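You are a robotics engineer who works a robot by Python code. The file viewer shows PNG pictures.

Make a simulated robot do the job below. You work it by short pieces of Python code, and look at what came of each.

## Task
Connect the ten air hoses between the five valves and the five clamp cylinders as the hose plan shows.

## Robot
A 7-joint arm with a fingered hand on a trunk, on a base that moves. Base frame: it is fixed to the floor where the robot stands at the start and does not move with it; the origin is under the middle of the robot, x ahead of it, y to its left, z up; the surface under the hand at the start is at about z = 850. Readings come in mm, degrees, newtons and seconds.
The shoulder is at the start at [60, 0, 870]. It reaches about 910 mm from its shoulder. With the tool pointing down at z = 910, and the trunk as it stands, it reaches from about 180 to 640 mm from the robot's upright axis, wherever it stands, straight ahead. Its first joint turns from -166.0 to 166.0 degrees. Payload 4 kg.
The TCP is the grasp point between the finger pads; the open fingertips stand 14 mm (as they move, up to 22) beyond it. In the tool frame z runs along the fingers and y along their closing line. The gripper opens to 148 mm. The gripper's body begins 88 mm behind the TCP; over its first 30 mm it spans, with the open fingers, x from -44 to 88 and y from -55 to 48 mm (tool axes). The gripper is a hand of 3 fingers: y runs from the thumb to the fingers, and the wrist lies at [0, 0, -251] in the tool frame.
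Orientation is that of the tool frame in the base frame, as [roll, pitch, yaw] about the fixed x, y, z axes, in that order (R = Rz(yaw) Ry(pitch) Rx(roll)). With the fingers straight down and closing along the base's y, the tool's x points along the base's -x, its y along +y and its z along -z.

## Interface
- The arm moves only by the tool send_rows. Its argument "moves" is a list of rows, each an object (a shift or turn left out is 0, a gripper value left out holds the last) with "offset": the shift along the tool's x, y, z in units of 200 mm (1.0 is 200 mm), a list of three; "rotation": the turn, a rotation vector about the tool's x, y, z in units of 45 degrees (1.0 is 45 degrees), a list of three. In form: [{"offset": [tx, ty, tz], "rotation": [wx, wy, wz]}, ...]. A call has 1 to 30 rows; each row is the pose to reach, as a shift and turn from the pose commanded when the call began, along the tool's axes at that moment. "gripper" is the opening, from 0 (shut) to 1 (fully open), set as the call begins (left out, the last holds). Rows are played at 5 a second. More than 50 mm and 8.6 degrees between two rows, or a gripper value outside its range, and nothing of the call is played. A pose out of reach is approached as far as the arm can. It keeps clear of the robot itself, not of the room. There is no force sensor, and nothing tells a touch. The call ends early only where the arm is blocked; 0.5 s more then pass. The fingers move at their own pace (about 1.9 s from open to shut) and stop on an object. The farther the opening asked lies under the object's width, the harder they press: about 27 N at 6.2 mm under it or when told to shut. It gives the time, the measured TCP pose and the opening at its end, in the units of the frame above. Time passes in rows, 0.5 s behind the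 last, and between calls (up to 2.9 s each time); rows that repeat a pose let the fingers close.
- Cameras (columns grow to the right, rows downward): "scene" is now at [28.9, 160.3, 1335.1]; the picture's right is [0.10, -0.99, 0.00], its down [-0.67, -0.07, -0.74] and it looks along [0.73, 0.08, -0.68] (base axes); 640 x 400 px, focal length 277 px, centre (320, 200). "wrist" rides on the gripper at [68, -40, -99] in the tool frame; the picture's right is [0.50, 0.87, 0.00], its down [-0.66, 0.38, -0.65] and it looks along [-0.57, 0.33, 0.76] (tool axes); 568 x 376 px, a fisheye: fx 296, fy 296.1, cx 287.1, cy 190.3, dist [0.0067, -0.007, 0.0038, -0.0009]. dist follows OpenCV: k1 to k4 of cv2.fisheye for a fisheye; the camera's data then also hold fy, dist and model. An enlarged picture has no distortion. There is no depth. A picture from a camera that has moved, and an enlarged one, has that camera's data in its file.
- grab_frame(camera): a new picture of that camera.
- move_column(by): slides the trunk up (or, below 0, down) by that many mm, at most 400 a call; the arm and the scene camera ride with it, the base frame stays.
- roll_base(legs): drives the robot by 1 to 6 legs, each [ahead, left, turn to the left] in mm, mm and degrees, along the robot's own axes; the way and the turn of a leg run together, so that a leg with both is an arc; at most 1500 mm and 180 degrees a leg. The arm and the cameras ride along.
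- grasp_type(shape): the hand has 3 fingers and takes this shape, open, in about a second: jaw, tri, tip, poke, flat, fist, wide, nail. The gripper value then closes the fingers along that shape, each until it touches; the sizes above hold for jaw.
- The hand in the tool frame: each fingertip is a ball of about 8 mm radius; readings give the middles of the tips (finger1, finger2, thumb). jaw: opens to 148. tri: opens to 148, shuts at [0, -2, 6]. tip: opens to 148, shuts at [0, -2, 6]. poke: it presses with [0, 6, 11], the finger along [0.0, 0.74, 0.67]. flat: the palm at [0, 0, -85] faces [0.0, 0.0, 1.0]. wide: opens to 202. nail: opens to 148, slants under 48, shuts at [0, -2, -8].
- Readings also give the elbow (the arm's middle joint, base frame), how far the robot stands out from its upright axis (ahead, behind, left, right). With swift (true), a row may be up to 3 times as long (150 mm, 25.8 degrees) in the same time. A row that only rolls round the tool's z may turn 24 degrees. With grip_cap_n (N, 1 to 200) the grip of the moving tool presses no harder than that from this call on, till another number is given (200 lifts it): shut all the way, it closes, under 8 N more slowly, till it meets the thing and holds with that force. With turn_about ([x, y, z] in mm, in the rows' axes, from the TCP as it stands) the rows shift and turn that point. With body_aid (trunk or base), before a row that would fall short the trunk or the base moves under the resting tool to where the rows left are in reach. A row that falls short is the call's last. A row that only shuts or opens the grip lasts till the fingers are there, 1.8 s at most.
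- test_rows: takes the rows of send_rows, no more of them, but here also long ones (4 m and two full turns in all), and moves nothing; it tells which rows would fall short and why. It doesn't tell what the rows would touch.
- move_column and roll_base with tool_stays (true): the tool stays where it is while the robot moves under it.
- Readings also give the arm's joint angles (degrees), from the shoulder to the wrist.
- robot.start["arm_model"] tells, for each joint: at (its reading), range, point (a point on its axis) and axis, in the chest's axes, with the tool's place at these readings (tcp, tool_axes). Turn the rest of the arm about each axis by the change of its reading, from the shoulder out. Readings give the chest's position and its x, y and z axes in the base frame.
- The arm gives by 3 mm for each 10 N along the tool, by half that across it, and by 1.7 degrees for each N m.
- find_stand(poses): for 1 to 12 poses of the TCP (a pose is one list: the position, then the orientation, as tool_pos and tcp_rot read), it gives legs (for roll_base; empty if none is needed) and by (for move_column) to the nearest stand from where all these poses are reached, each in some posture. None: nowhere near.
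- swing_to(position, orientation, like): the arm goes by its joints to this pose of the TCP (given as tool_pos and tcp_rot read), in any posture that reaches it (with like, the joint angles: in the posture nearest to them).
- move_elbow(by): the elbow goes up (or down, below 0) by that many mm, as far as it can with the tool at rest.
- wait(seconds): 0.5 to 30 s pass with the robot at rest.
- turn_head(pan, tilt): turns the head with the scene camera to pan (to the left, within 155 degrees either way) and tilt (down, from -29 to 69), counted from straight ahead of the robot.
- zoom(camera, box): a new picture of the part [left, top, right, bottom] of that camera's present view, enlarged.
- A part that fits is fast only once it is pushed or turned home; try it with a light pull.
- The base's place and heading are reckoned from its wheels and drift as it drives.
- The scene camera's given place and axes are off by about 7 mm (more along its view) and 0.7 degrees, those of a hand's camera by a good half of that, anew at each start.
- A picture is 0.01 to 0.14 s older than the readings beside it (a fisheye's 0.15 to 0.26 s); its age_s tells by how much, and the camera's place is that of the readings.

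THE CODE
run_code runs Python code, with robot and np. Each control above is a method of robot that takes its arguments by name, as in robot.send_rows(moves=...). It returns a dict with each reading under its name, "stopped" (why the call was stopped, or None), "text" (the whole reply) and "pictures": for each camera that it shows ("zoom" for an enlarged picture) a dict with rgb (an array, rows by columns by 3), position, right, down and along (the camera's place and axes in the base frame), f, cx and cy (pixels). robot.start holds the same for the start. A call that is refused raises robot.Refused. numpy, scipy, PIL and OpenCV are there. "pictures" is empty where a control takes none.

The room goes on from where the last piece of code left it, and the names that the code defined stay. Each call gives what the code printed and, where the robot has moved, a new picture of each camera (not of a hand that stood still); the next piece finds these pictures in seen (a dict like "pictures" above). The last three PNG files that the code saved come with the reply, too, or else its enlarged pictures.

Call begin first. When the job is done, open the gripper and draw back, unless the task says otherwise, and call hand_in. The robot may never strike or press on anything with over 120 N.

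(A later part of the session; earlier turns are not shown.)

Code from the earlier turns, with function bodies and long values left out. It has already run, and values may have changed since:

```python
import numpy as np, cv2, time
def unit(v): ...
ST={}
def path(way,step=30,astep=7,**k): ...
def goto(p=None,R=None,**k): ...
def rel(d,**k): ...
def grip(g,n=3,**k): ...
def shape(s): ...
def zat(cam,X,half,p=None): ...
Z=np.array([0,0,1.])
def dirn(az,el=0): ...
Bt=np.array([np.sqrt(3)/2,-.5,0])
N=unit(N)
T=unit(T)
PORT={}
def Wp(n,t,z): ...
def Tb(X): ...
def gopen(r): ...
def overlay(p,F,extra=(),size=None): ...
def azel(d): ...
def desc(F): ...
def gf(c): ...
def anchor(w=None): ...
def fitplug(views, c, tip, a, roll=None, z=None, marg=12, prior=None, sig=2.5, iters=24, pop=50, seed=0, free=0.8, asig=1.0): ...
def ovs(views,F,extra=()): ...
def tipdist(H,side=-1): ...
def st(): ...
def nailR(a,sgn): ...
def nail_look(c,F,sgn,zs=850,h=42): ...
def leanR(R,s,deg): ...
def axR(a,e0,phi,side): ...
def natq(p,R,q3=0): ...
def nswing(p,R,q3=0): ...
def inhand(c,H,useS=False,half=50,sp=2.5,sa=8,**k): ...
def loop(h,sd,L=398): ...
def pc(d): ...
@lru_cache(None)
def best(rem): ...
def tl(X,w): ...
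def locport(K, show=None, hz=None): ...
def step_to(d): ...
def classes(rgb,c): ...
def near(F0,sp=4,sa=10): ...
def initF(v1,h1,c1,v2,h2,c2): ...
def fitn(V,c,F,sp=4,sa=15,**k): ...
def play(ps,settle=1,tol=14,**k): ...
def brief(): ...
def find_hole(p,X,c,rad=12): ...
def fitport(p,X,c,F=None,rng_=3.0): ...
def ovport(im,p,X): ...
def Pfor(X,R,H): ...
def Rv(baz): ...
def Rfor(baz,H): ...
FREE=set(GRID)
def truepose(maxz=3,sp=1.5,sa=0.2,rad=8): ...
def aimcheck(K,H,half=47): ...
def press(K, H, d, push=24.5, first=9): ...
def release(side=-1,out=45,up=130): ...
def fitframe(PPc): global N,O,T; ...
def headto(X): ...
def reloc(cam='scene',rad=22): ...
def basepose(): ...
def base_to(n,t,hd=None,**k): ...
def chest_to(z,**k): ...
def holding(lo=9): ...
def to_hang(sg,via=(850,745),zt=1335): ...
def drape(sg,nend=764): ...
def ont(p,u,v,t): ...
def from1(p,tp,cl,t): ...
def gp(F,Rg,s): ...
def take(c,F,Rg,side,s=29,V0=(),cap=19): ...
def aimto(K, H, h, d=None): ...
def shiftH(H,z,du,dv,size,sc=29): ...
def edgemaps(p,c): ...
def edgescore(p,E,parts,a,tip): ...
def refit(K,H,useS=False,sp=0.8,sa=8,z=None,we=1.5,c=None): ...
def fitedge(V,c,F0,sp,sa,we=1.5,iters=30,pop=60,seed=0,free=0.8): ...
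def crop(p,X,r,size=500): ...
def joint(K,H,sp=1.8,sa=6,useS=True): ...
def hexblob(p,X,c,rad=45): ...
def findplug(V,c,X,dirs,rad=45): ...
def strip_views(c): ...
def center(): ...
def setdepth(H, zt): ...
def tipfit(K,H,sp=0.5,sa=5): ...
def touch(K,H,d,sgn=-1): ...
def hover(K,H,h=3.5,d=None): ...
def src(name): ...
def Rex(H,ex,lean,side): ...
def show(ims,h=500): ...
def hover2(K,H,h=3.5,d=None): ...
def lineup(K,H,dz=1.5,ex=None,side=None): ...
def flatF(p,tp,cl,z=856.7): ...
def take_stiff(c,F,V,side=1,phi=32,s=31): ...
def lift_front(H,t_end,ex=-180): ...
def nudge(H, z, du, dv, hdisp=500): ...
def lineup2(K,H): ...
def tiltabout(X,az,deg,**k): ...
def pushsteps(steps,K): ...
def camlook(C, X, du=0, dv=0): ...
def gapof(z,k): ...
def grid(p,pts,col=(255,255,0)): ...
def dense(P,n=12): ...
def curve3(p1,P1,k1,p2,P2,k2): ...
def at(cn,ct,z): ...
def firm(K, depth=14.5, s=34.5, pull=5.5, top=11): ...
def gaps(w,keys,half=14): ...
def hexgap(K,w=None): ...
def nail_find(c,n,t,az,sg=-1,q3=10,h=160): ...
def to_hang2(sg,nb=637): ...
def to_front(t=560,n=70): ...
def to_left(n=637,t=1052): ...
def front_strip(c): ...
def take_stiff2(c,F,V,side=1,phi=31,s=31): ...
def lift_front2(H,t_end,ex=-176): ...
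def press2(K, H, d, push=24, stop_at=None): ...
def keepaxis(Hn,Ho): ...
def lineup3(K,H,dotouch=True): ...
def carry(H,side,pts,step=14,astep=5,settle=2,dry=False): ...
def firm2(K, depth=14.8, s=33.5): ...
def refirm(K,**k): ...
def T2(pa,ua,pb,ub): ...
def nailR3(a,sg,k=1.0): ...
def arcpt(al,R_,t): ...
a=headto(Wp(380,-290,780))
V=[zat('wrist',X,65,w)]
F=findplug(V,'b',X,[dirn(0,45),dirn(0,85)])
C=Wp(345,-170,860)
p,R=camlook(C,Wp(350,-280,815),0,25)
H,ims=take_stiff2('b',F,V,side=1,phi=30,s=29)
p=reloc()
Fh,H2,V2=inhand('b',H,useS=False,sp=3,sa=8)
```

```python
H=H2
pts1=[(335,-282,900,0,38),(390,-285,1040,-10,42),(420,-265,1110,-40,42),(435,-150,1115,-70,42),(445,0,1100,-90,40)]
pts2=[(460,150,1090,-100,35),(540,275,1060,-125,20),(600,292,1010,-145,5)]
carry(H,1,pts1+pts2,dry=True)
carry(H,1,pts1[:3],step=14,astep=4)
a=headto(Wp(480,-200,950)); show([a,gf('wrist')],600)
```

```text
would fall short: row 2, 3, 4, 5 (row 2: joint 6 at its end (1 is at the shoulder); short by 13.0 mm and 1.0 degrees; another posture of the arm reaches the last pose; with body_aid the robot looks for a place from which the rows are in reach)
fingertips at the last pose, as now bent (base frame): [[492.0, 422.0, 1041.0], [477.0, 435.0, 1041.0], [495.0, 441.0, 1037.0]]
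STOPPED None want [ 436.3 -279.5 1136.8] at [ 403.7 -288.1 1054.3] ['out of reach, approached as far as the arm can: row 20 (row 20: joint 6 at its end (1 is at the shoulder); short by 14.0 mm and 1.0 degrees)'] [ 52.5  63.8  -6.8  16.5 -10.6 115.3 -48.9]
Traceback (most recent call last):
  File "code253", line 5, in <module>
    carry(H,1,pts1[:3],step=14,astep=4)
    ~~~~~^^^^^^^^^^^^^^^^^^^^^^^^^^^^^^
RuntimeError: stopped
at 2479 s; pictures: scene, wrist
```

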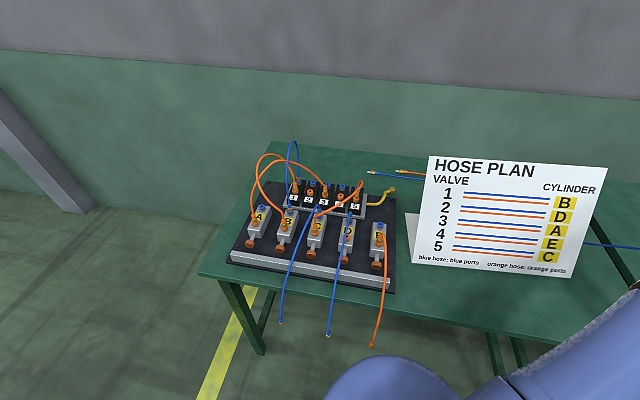

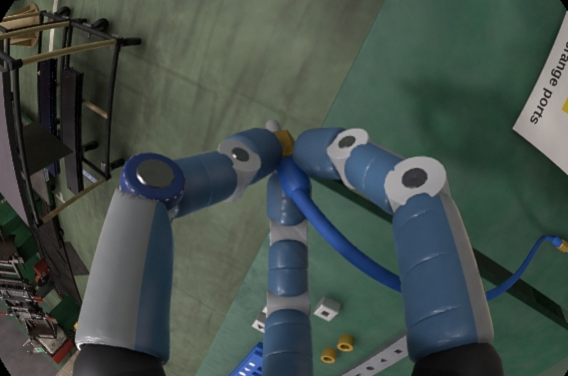

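```python
st(); ST['cp']=ST['p'].copy(); ST['cR']=ST['R'].copy() if 'R' in ST else ST['cR']
print(ST.keys()); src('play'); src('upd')
pts1=[(385,-235,1040,-15,30),(400,-170,1090,-40,30),(420,-80,1110,-65,32),(440,20,1100,-85,35)]
carry(H,1,pts1+pts2,dry=True)
```

```text
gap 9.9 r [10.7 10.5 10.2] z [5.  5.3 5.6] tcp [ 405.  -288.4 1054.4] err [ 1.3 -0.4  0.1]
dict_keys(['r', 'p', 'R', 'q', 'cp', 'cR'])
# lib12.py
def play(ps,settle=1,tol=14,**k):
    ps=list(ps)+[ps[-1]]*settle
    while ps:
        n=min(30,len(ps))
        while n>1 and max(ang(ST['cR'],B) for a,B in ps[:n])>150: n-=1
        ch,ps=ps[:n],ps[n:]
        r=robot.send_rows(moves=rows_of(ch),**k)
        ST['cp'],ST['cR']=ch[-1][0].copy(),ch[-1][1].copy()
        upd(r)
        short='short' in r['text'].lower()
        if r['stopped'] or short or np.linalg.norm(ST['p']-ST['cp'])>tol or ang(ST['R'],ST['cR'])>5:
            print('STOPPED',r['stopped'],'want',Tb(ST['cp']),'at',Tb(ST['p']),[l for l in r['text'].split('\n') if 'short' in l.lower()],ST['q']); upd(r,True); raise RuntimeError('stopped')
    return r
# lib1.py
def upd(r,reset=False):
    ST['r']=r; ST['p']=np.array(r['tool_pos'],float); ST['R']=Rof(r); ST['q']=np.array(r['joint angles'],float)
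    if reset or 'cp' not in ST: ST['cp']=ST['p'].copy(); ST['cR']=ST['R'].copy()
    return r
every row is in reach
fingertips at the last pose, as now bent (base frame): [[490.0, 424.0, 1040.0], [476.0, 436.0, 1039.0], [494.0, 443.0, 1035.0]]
at 2479 s; pictures: scene, wrist
```

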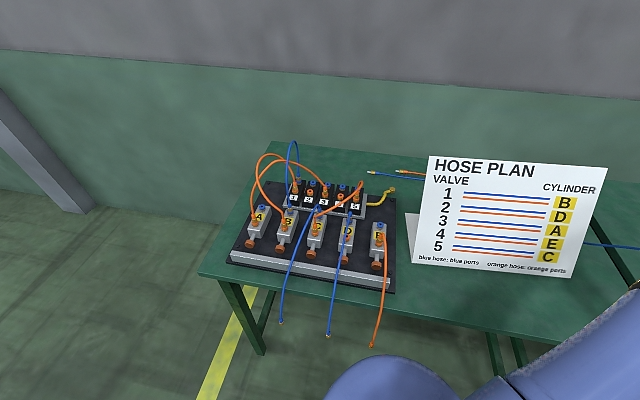

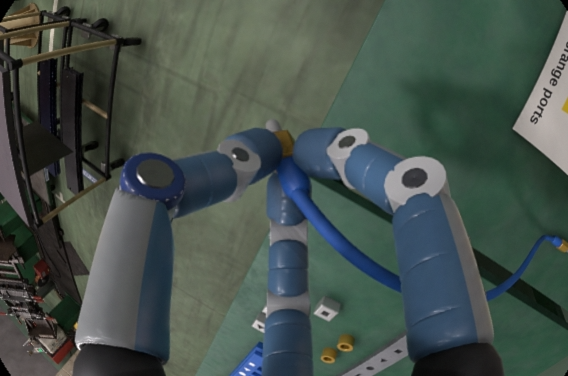

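```python
carry(H,1,pts1,step=14,astep=4)
a=headto(Wp(480,-100,950)); show([a,gf('wrist')],600)
```

```text
t 2484.6 tcp [ 441.2   -0.5 1129.5] err [ 0.3 -2.2  0.2] gap 10.5 q [ 31  12 -10  90  13  89  44] base [ 53.4 191. ] hd 1.1 chest 1079
at 2486 s; pictures: scene, wrist, s132.png
```

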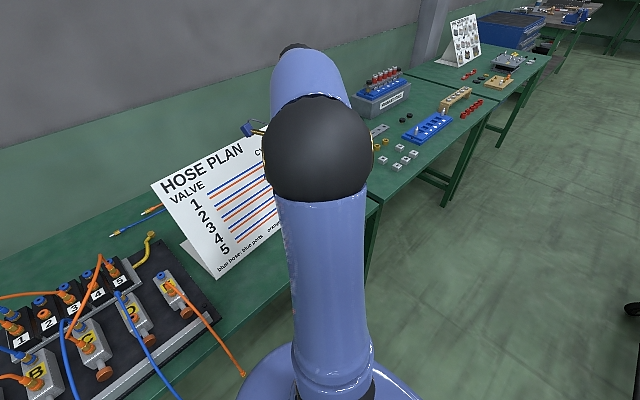

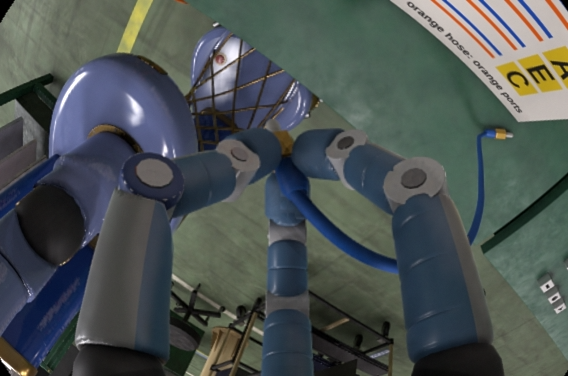

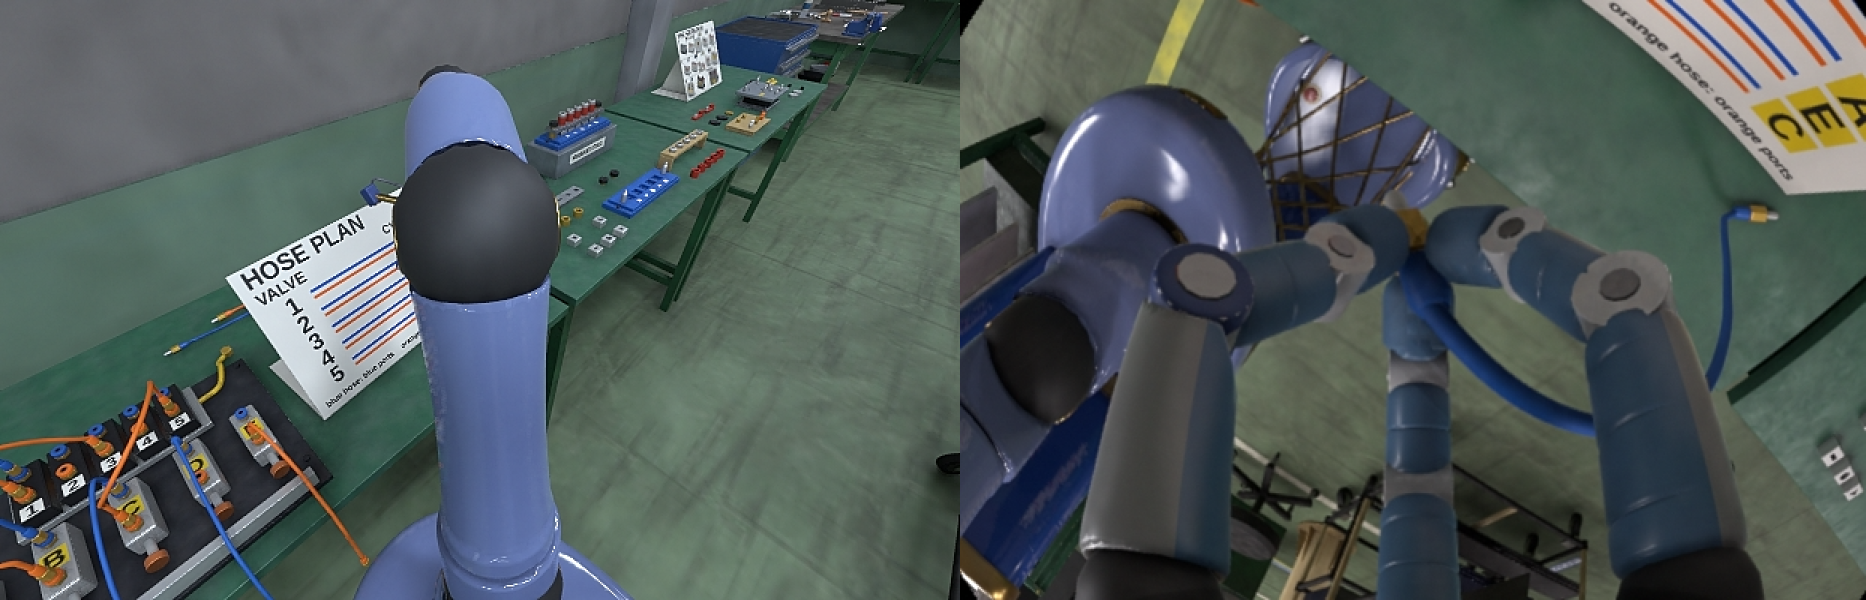

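```python
K='Eb'; print(Tb(PORT[K]))
carry(H,1,pts2,step=14,astep=4)
carry(H,1,[(608,292,960,-145,0)],step=10)
a=headto(PORT[K]+30*Z)
H,ims=refit(K,H,useS=True)
show([a]+ims,500)
```

```text
[609.8 292.3 916. ]
t 2492.8 tcp [ 598.2  292.1 1042.2] err [-0.4  0.3 -2.3] gap 10.5 q [-10  37   5  67  -8  90 161] base [ 53.4 191. ] hd 1.1 chest 1079 
t 2494.5 tcp [608.  294.7 991.3] err [-1.1  1.2 -3.2] gap 10.5 q [-12  45   3  62  -9  91 162] base [ 53.4 191. ] hd 1.1 chest 1079 
refit tip [ 0.8 -8.3 34.1] moved [0.3 1.4 1. ] turn 3.4 phi 15.8 score 382
at 2496 s; pictures: scene, wrist, s133.png
```

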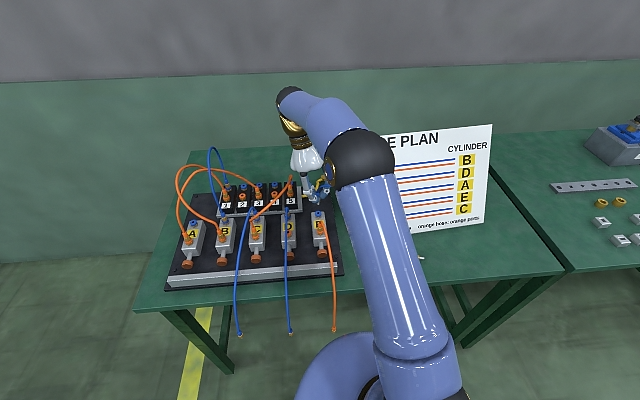

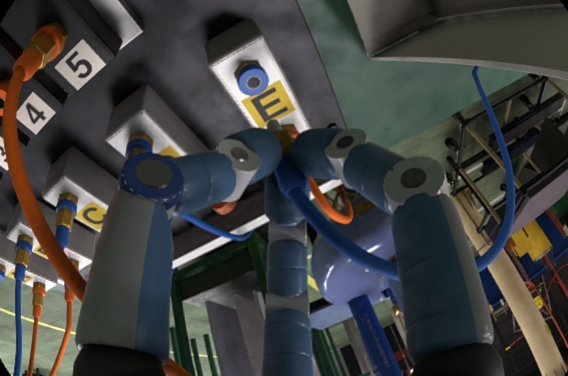

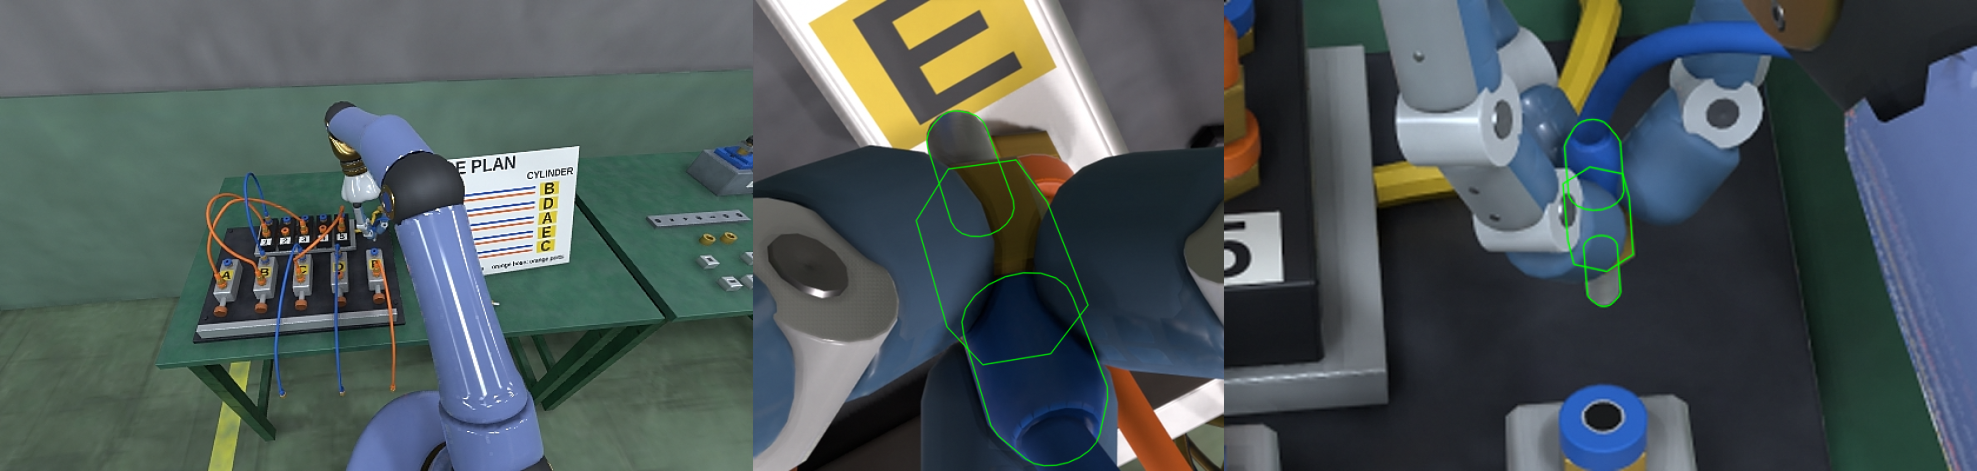

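```python
carry(H,1,[(610,292,933,-143,0)],step=8)
H,d,z,ims=lineup3(K,H); brief()
show(ims+[z],490)
```

```text
t 2497.3 tcp [610.5 293.9 966.3] err [-0.2  0.7 -1.8] gap 9.8 q [-10  44   6  68 -10  83 161] base [ 53.4 191. ] hd 1.1 chest 1079 
aim Eb ports 1 pnp [ 0.6  0.3 -0.4] ring shift [-0.3 -0.3] (215) tip-hole [ 2.   0.1 15.8] tilt 0.3
aim Eb ports 1 pnp [ 0.1  0.  -0.1] ring shift [-0.3  0. ] (183) tip-hole [-0.2  0.   8. ] tilt 0.4
touch at 3 give 1.7 ports 1 tip in tool [ 0.8 -8.3 34.1] -> [-1.6 -7.2 39. ]
aim Eb ports 1 pnp [ 0.3  0.5 -0. ] ring shift [-0.4 -0.1] (206) tip-hole [-0.7  6.9  5. ] tilt 0.3
aim Eb ports 1 pnp [ 0.4  0.5 -0. ] ring shift [-0.7 -0.1] (161) tip-hole [ 0.3 -0.3  3. ] tilt 0.3
t 2503.0 tcp [612.  292.8 958.7] err [-0.   0.3 -2.8] gap 10.8 q [-10  44   5  69  -9  82 161] base [ 53.4 191. ] hd 1.1 chest 1079
at 2503 s; pictures: scene, wrist, s134.png
```

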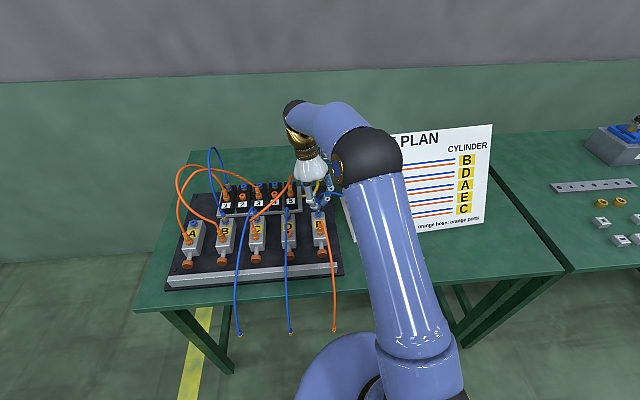

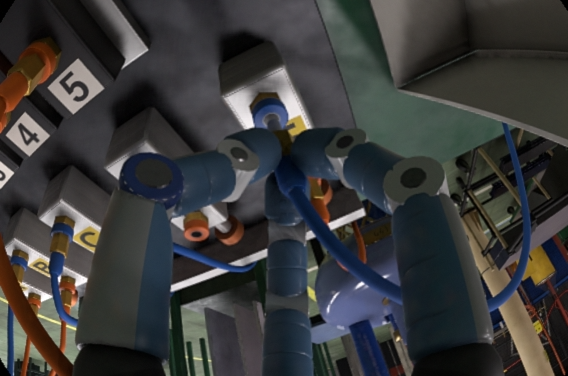

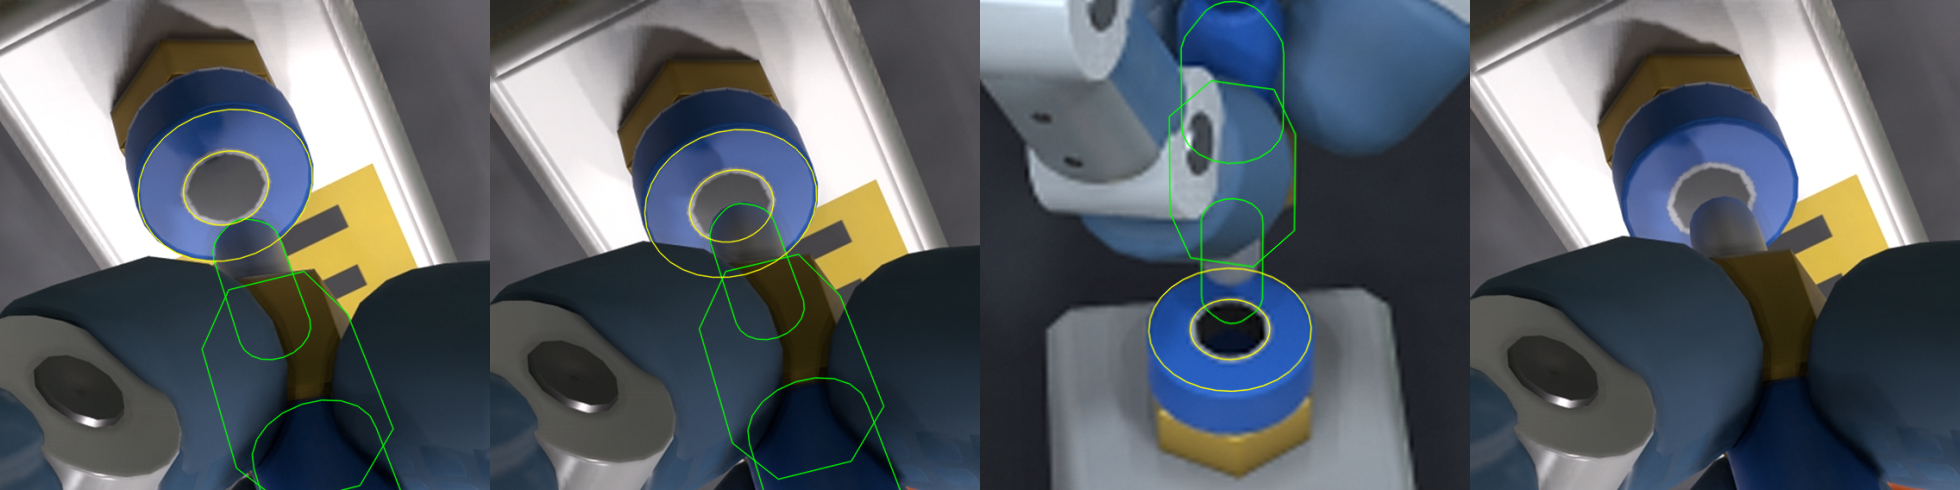

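```python
H=(np.array([0.8,-8.3,34.1]),H[1])
H,i0=refit(K,H,useS=True)
d,ims=hover2(K,H,h=3.0); z=zat('wrist',PORT[K]+10*Z,47); brief()
show(i0[:1]+ims+[z],490)
```

```text
refit tip [  4.6 -11.8  31.8] moved [ 3.8 -3.5 -2.3] turn 11.5 phi 25.3 score 307
aim Eb ports 1 pnp [ 0.4  0.5 -0. ] ring shift [-0.7 -0.1] (161) tip-hole [ 9.1 -1.4  8.7] tilt 11.7
aim Eb ports 1 pnp [ 0.6  0.8 -0.2] ring shift [-0.3 -0.2] (85) tip-hole [-0.3  0.6  3.3] tilt 0.1
t 2504.9 tcp [609.5 293.9 954. ] err [-0.4  0.8 -2.1] gap 10.9 q [ -8  55   6  53  -7  98 157] base [ 53.4 191. ] hd 1.1 chest 1079
at 2505 s; pictures: scene, wrist, s135.png
```

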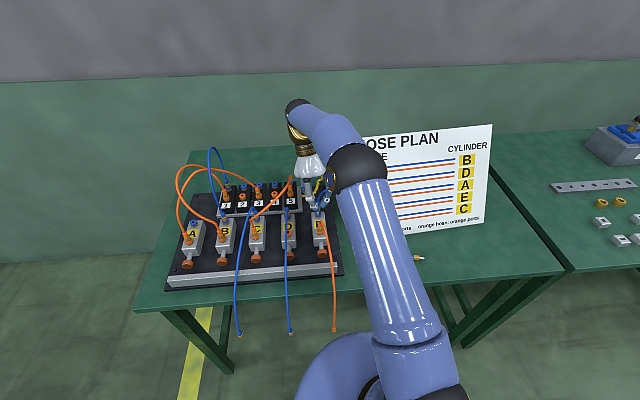

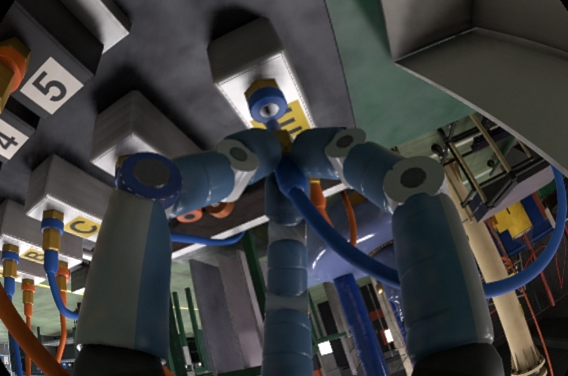

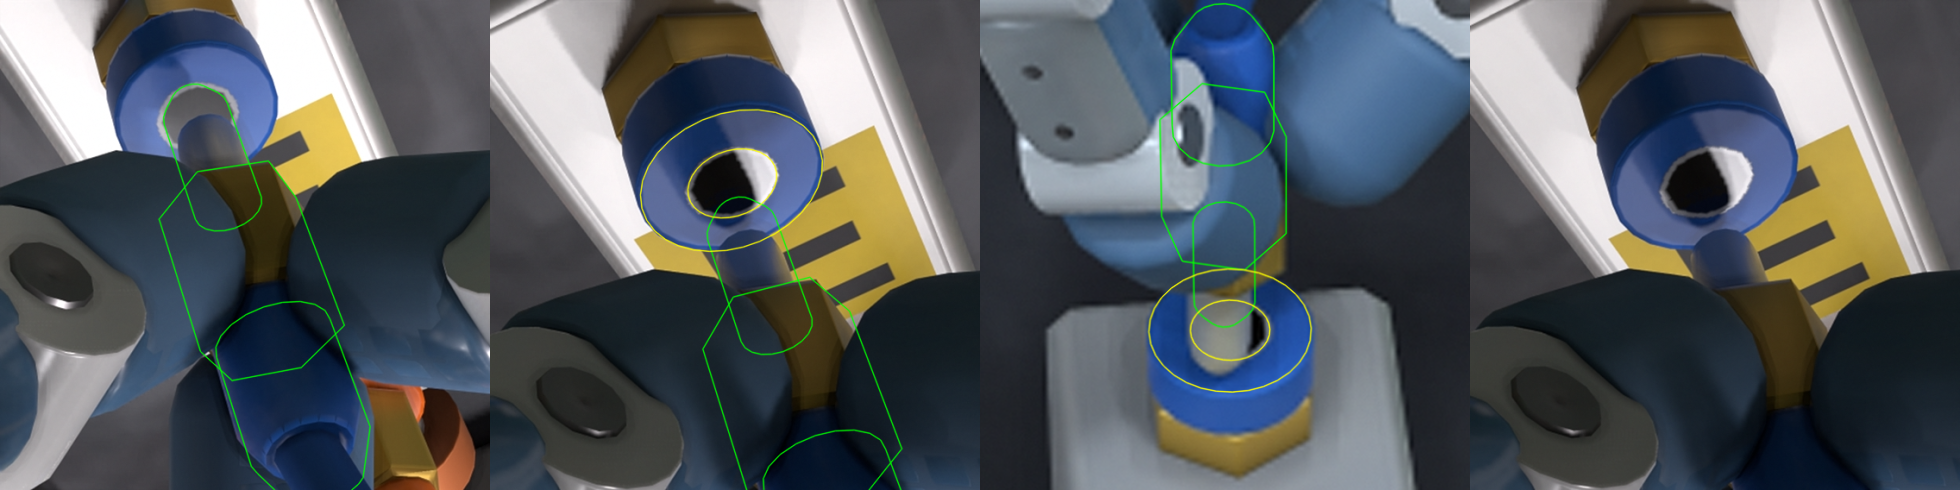

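```python
H=(np.array([0.8,-8.3,34.1]),unit(np.array([0,0.28,-0.96])))
rel([0,0,10],step=5)
carry(H,1,[(610,292,958,-143,0)],step=6,astep=3)
H,i0=refit(K,H,useS=True)
show(i0,490); Hgood=H; print(H)
```

```text
t 2508.0 tcp [610.7 292.3 990.2] err [-0.1 -1.3 -2.9] gap 10.9 q [-11  43   4  66  -9  86 160] base [ 53.4 191. ] hd 1.1 chest 1079 
refit tip [ 0.4 -8.5 34.5] moved [-0.4 -0.2  0.4] turn 0.8 phi 15.4 score 308
(array([ 0.4, -8.5, 34.5]), array([ 0. ,  0.3, -1. ]))
at 2508 s; pictures: scene, wrist, s136.png
```

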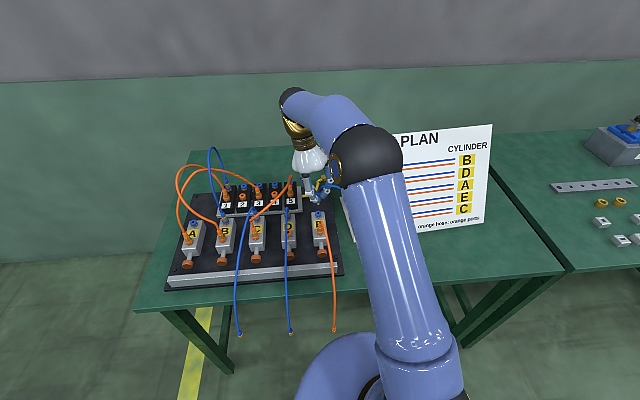

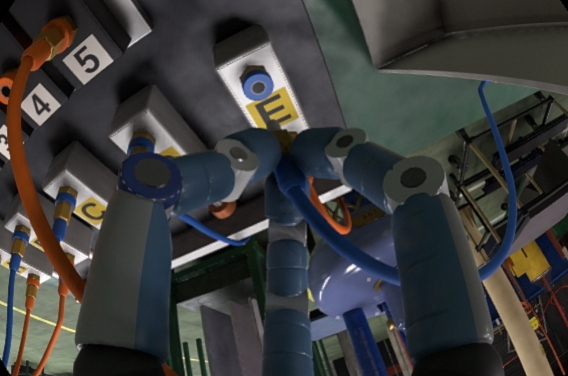

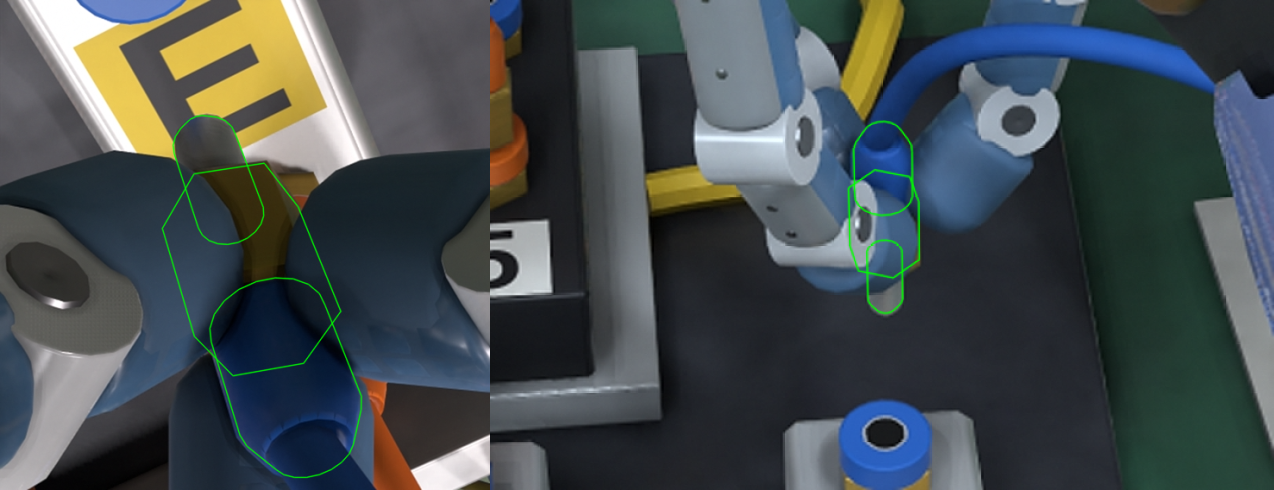

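```python
aimto(K,H,9)
d,ims=hover2(K,H,h=3.0); z=zat('wrist',PORT[K]+10*Z,47); brief()
show(ims+[z],490)
```

```text
aim Eb ports 1 pnp [ 0.3  1.  -0.1] ring shift [-0.1  0. ] (226) tip-hole [ 0.9 -0.4 38.8] tilt 1.1
aim Eb ports 1 pnp [ 0.6  0.6 -0.2] ring shift [-0.6 -0. ] (193) tip-hole [ 0.2 -0.2  9.6] tilt 0.1
aim Eb ports 1 pnp [0.1 0.4 0.1] ring shift [-0.2 -0.4] (144) tip-hole [ 1.9 -0.   3.3] tilt 0.1
t 2511.4 tcp [610.1 293.4 954.5] err [ 0.9 -0.5 -2.2] gap 10.6 q [ -9  44   6  71 -10  80 162] base [ 53.4 191. ] hd 1.1 chest 1079
at 2511 s; pictures: scene, wrist, s137.png
```

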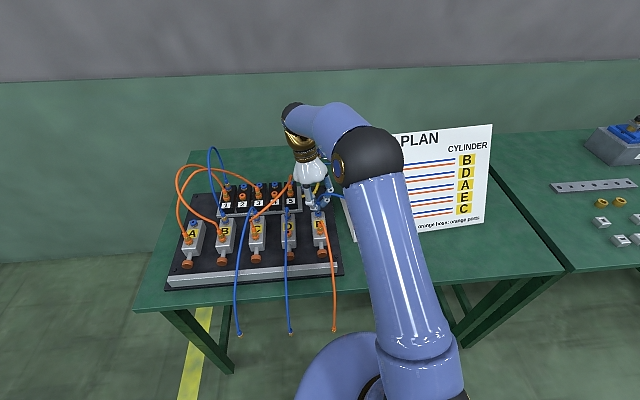

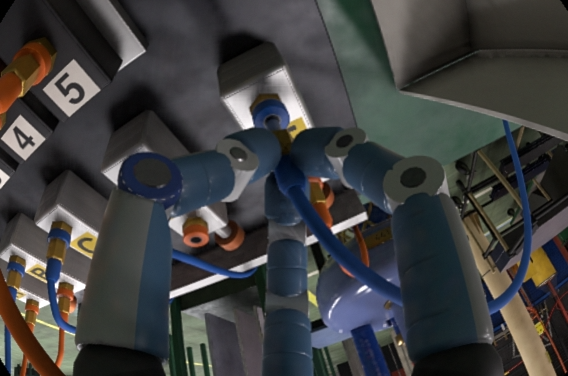

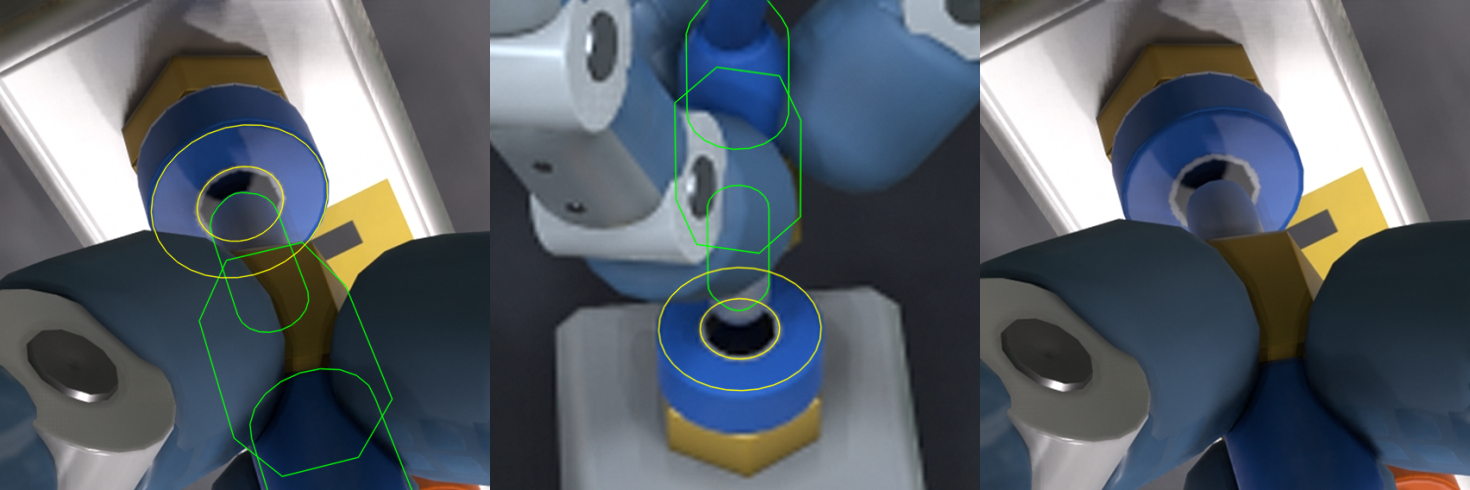

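```python
d=1.1*N+0.2*T+2.0*Z
ok,im=press2(K,H,d); print(ok); brief()
show(im,490)
```

```text
cmd 5.0 reached 3.9 lateral [-0.7  0.5] gap 10.7
  cmd 12.0 reached 8.7 lateral [-0.7  0.2] gap 10.7
  cmd 18.0 reached 13.2 lateral [-0.8  0.8] gap 11.1
  cmd 24.0 reached 15.5 lateral [-0.4  0.8] gap 11.0
  cmd 11.8 reached 14.4 lateral [-0.9  0.7] gap 9.8
  cmd 21.5 reached 15.2 lateral [-0.9  0.5] gap 10.2
True
t 2521.9 tcp [608.9 294.2 938.6] err [ 0.9  0.5 -1.1] gap 10.1 q [-10  44   6  72 -10  78 162] base [ 53.4 191. ] hd 1.1 chest 1079
at 2522 s; pictures: scene, wrist, s138.png
```

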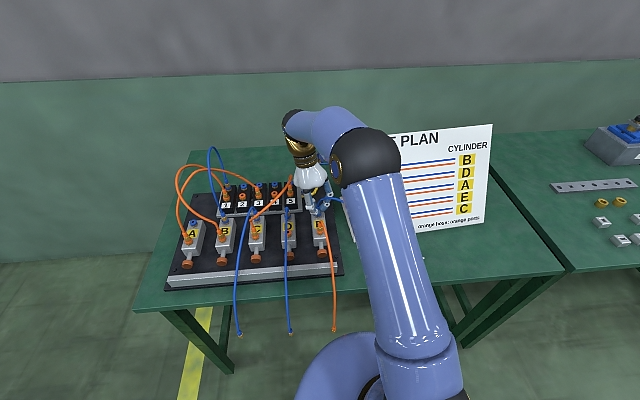

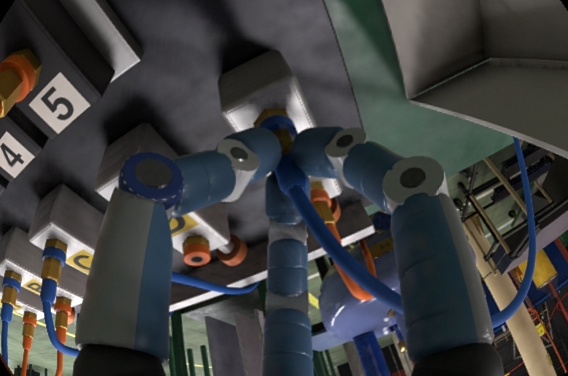

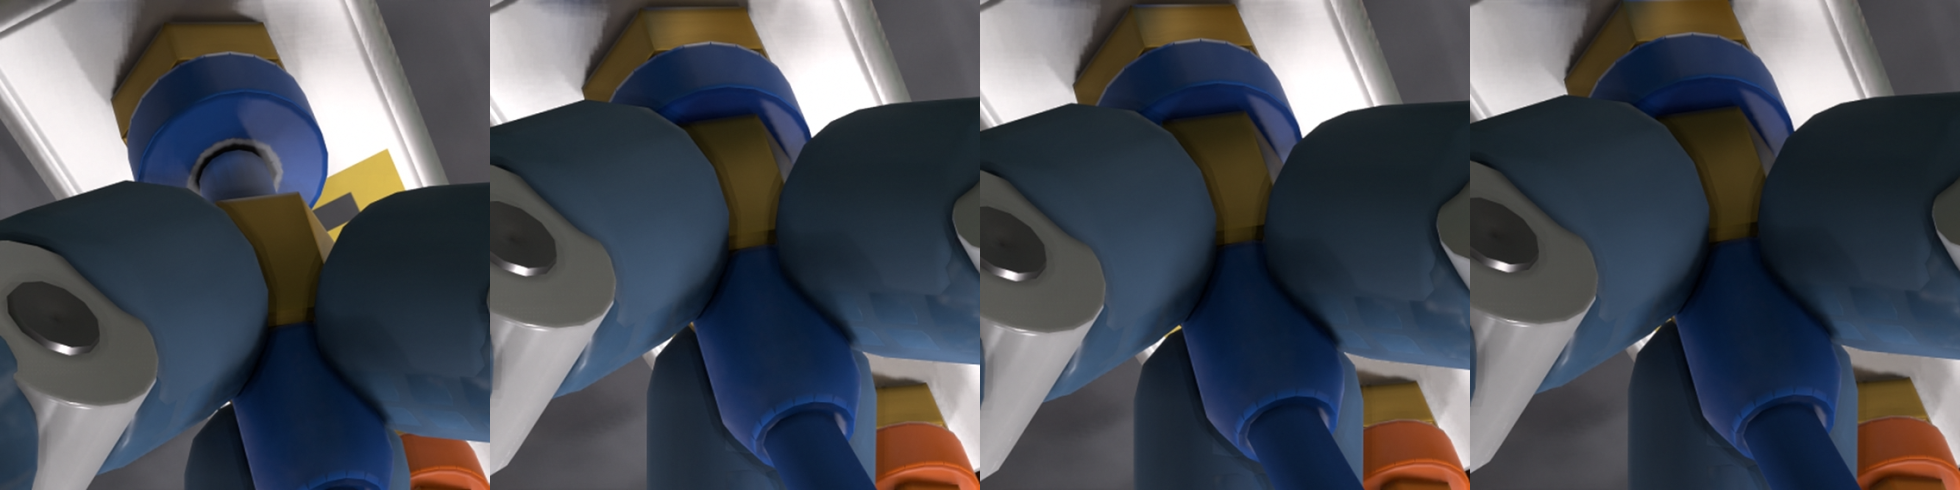

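```python
release(1,out=15,up=150); FREE.discard(K); brief()
goto(Wp(520,260,1200),Rv(0),step=25); goto(Wp(400,150,1180),Rv(90),step=30)
a=headto(Wp(600,250,916)); z=zat('scene',PORT[K]+10*Z,30,a); show([a,z],600); print(sorted(FREE))
```

```text
t 2528.3 tcp [ 633.3  313.  1089.6] err [ 1.3  1.2 -0.1] gap 25.9 q [-13  48   4  38  -9 108 159] base [ 53.4 191. ] hd 1.1 chest 1079 
['2b', '2o', '3b', '4b', '4o', '5b', 'Ab', 'Do']
at 2534 s; pictures: scene, wrist, s139.png
```

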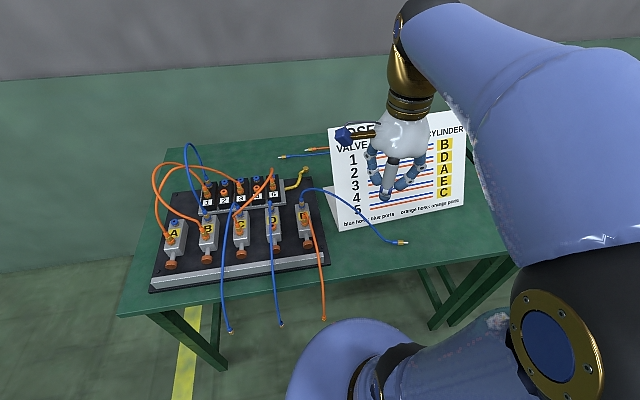

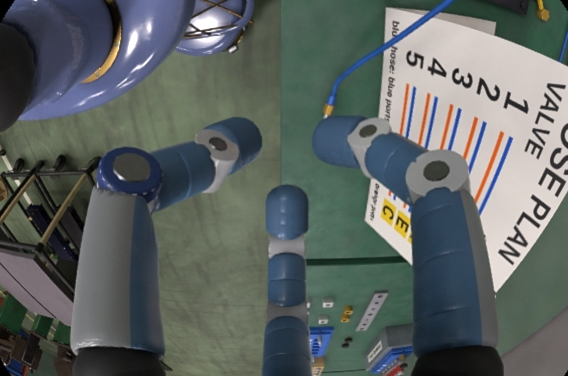

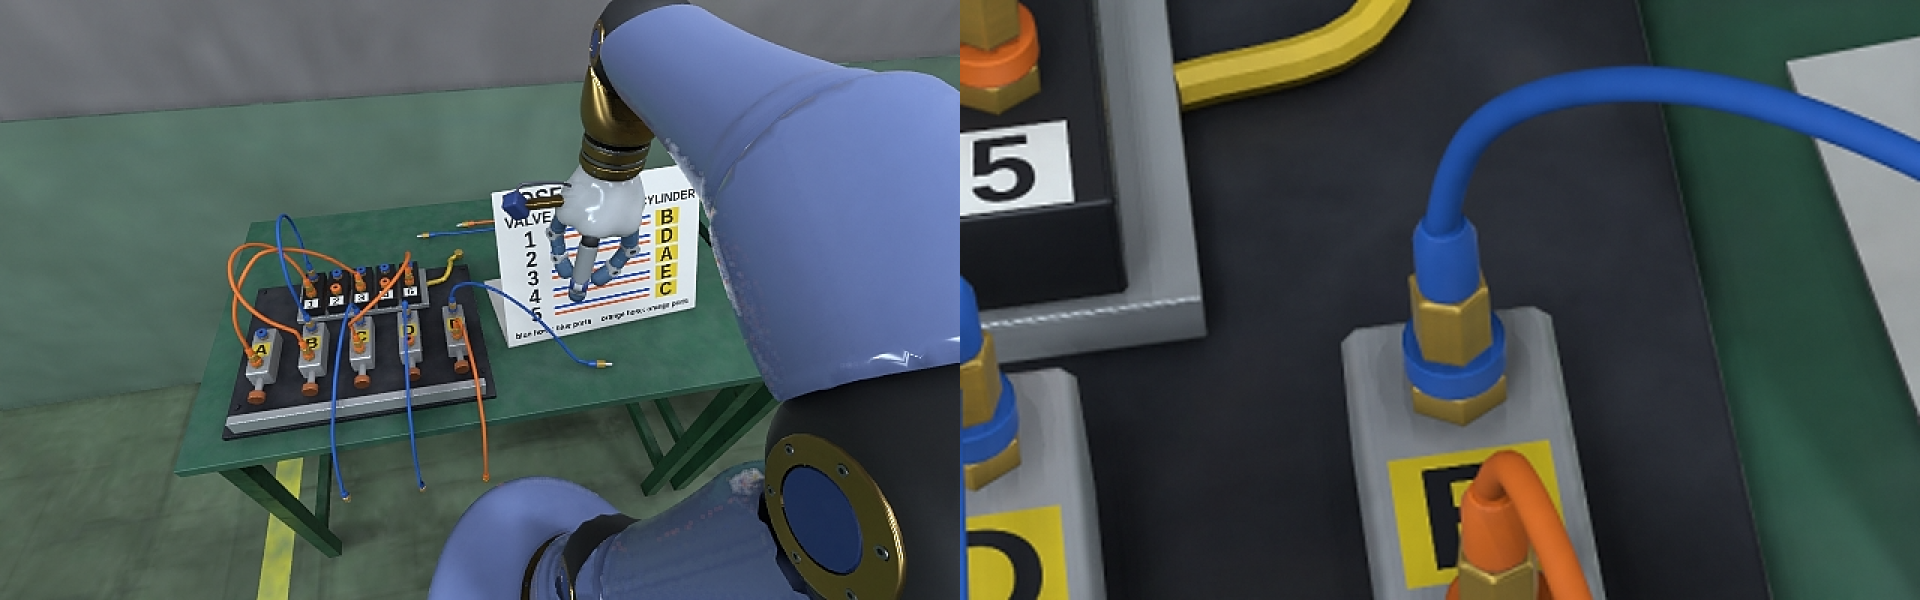

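```python
b=basepose(); goto(Wp(b[0]+330,b[1],1260),Rv(120),step=30)
p=to_left(700,1052); brief(); show([p],600)
```

```text
t 2536.9 tcp [ 356.6  192.2 1260.3] err [0. 0. 0.] gap 25.9 q [  2 -12   1  92   0 101   0] base [ 23.1 195.7] hd 1.6 chest 1080 
t 2543.4 tcp [ 355.9 1148.3 1259.3] err [0. 0. 0.] gap 25.9 q [  2 -12   1  92   0 101   0] base [  25.1 1140.8] hd 2.4 chest 1080 
t 2549.3 tcp [   0.5  798.9 1319.8] err [0. 0. 0.] gap 25.9 q [  2 -12   1  92   0 101   0] base [  24.2 1127.2] hd -92.2 chest 1139 
t 2554.3 tcp [ 640.1  808.5 1320.1] err [0. 0. 0.] gap 25.9 q [  2 -12   1  92   0 101   0] base [ 661.9 1138.1] hd -91.8 chest 1139 
frame from 3 shift [ 0.5 15.1] turn -0.95 res 0.08
t 2556.7 tcp [ 683.   745.5 1320.2] err [0. 0. 0.] gap 25.9 q [  2 -12   1  92   0 101   0] base [ 698.6 1074.4] hd -91.1 chest 1139 
frame from 7 shift [-0.2 -0.8] turn -0.05 res 0.73
t 2559.1 tcp [ 691.4  723.1 1320.7] err [0. 0. 0.] gap 25.9 q [  2 -12   1  92   0 101   0] base [ 698.5 1054.7] hd -89.8 chest 1138 
frame from 7 shift [-0.  -0.5] turn 0.03 res 0.71
t 2559.1 tcp [ 691.5  723.5 1320.7] err [0. 0. 0.] gap 25.9 q [  2 -12   1  92   0 101   0] base [ 698.8 1055.2] hd -89.9 chest 1138
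at 2560 s; pictures: scene, wrist, s140.png
```

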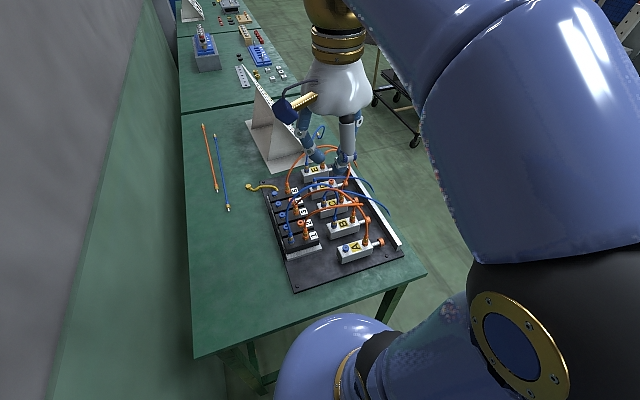

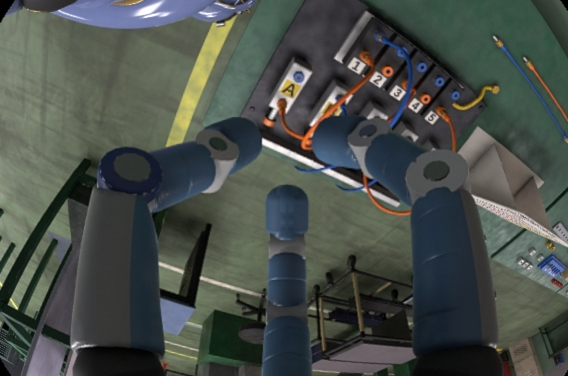

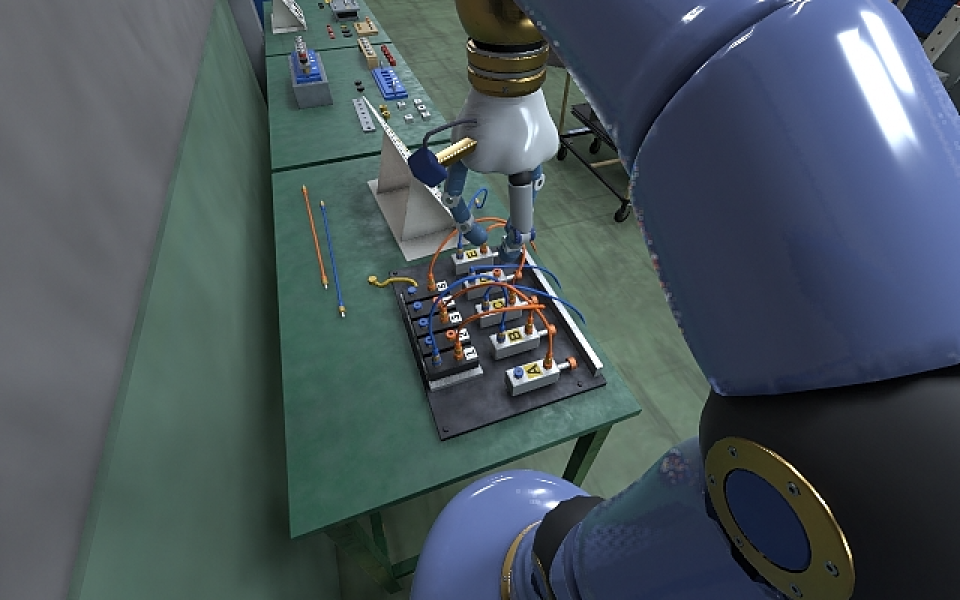

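```python
base_to(835,1034,-90); p=reloc(); brief()
print(ST['r']['stands out'])
F=dict(tip=Wp(913,349,856.7),a=dirn(-90)); sg=-1; Rn=nailR(F['a'],sg); X=F['tip']+23*F['a']
for h in (160,90,50,-8):
    q,e=natq(X+h*Z+(22 if h>0 else 5)*Rn@Bt,Rn,10); print(h,q,round(e,1))
zs=zat('scene',Wp(925,290,856),36,headto(Wp(925,290,856))); show([zs],600)
```

```text
t 2561.7 tcp [ 824.2  700.2 1320.5] err [0. 0. 0.] gap 25.9 q [  2 -12   1  92   0 101   0] base [ 836.  1034.5] hd -90.3 chest 1140 
frame from 6 shift [1.2 0.6] turn -0.08 res 0.13
t 2561.7 tcp [ 822.7  699.9 1320.5] err [0. 0. 0.] gap 25.9 q [  2 -12   1  92   0 101   0] base [ 834.  1034.2] hd -90.2 chest 1140 
[382.0, 335.0, 316.0, 326.0]
160 [  -4.    68.2    6.8   22.    -6.3   89.9 -143.5] 0.1
90 [  -3.2   68.2    7.4   34.4   -7.    77.7 -142.7] 0.1
50 [  -3.1   70.8    7.3   36.4   -7.2   73.1 -142.5] 0.0
-8 [  -4.9   77.     6.8   33.9   -7.1   69.3 -141.2] 0.1
at 2564 s; pictures: scene, wrist, s141.png
```

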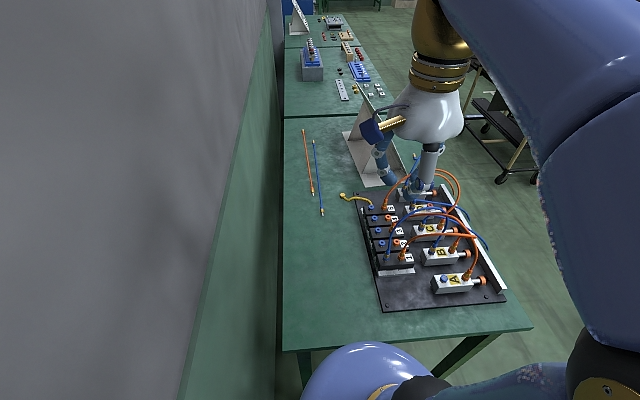

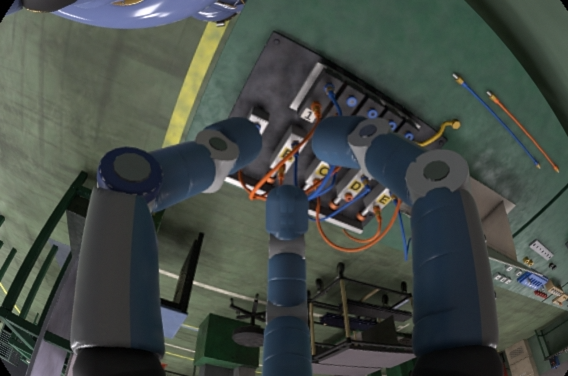

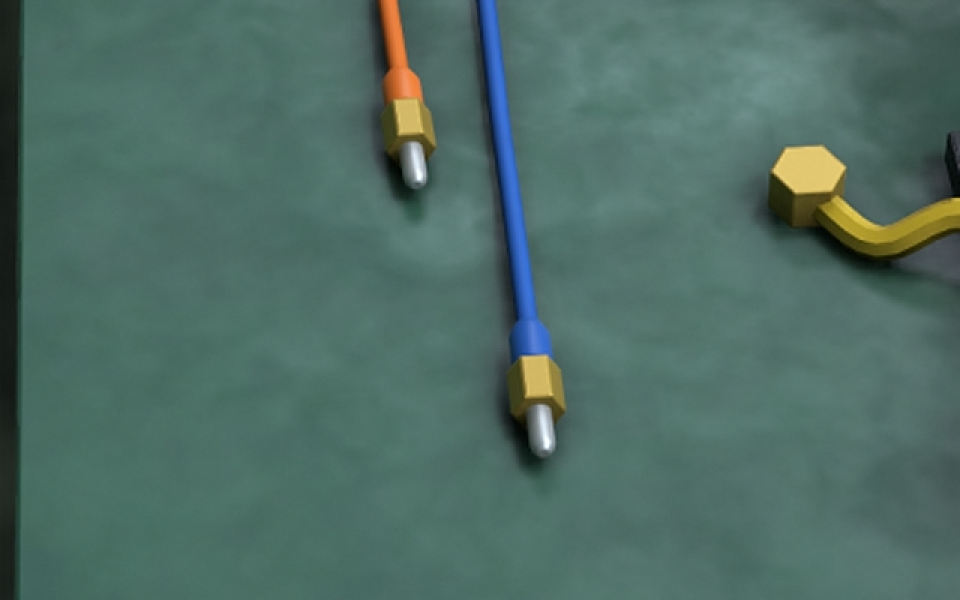

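```python
shape('nail'); grip(gopen(22),grip_cap_n=5)
path([(Wp(900,640,1280),Rv(105)),(Wp(900,560,1150),Rn),(X+110*Z+22*Rn@Bt,Rn)],step=30,settle=2)
w=anchor(); z=zat('wrist',X,50,w); F=fitplug([z],'b',F['tip'],F['a'],z=856.7,sig=5); print(desc(F)); i0=overlay(z,F)
F,im=nail_look('b',F,sg,h=50); brief(); show([i0,im],500)
```

```text
tip [913.8 351.7 856.7] hosedir az,el [-90.3   0. ] score 526
tip [913.3 350.3 856.7] hosedir az,el [-90.3   0. ] score 390
t 2576.2 tcp [889.4 328.4 907.4] err [-0.7 -0.3  0.1] gap 29.3 q [  -4   70    4   38   -4   72 -143] base [ 833.6 1034.3] hd -90.2 chest 1140
at 2576 s; pictures: scene, wrist, s142.png
```

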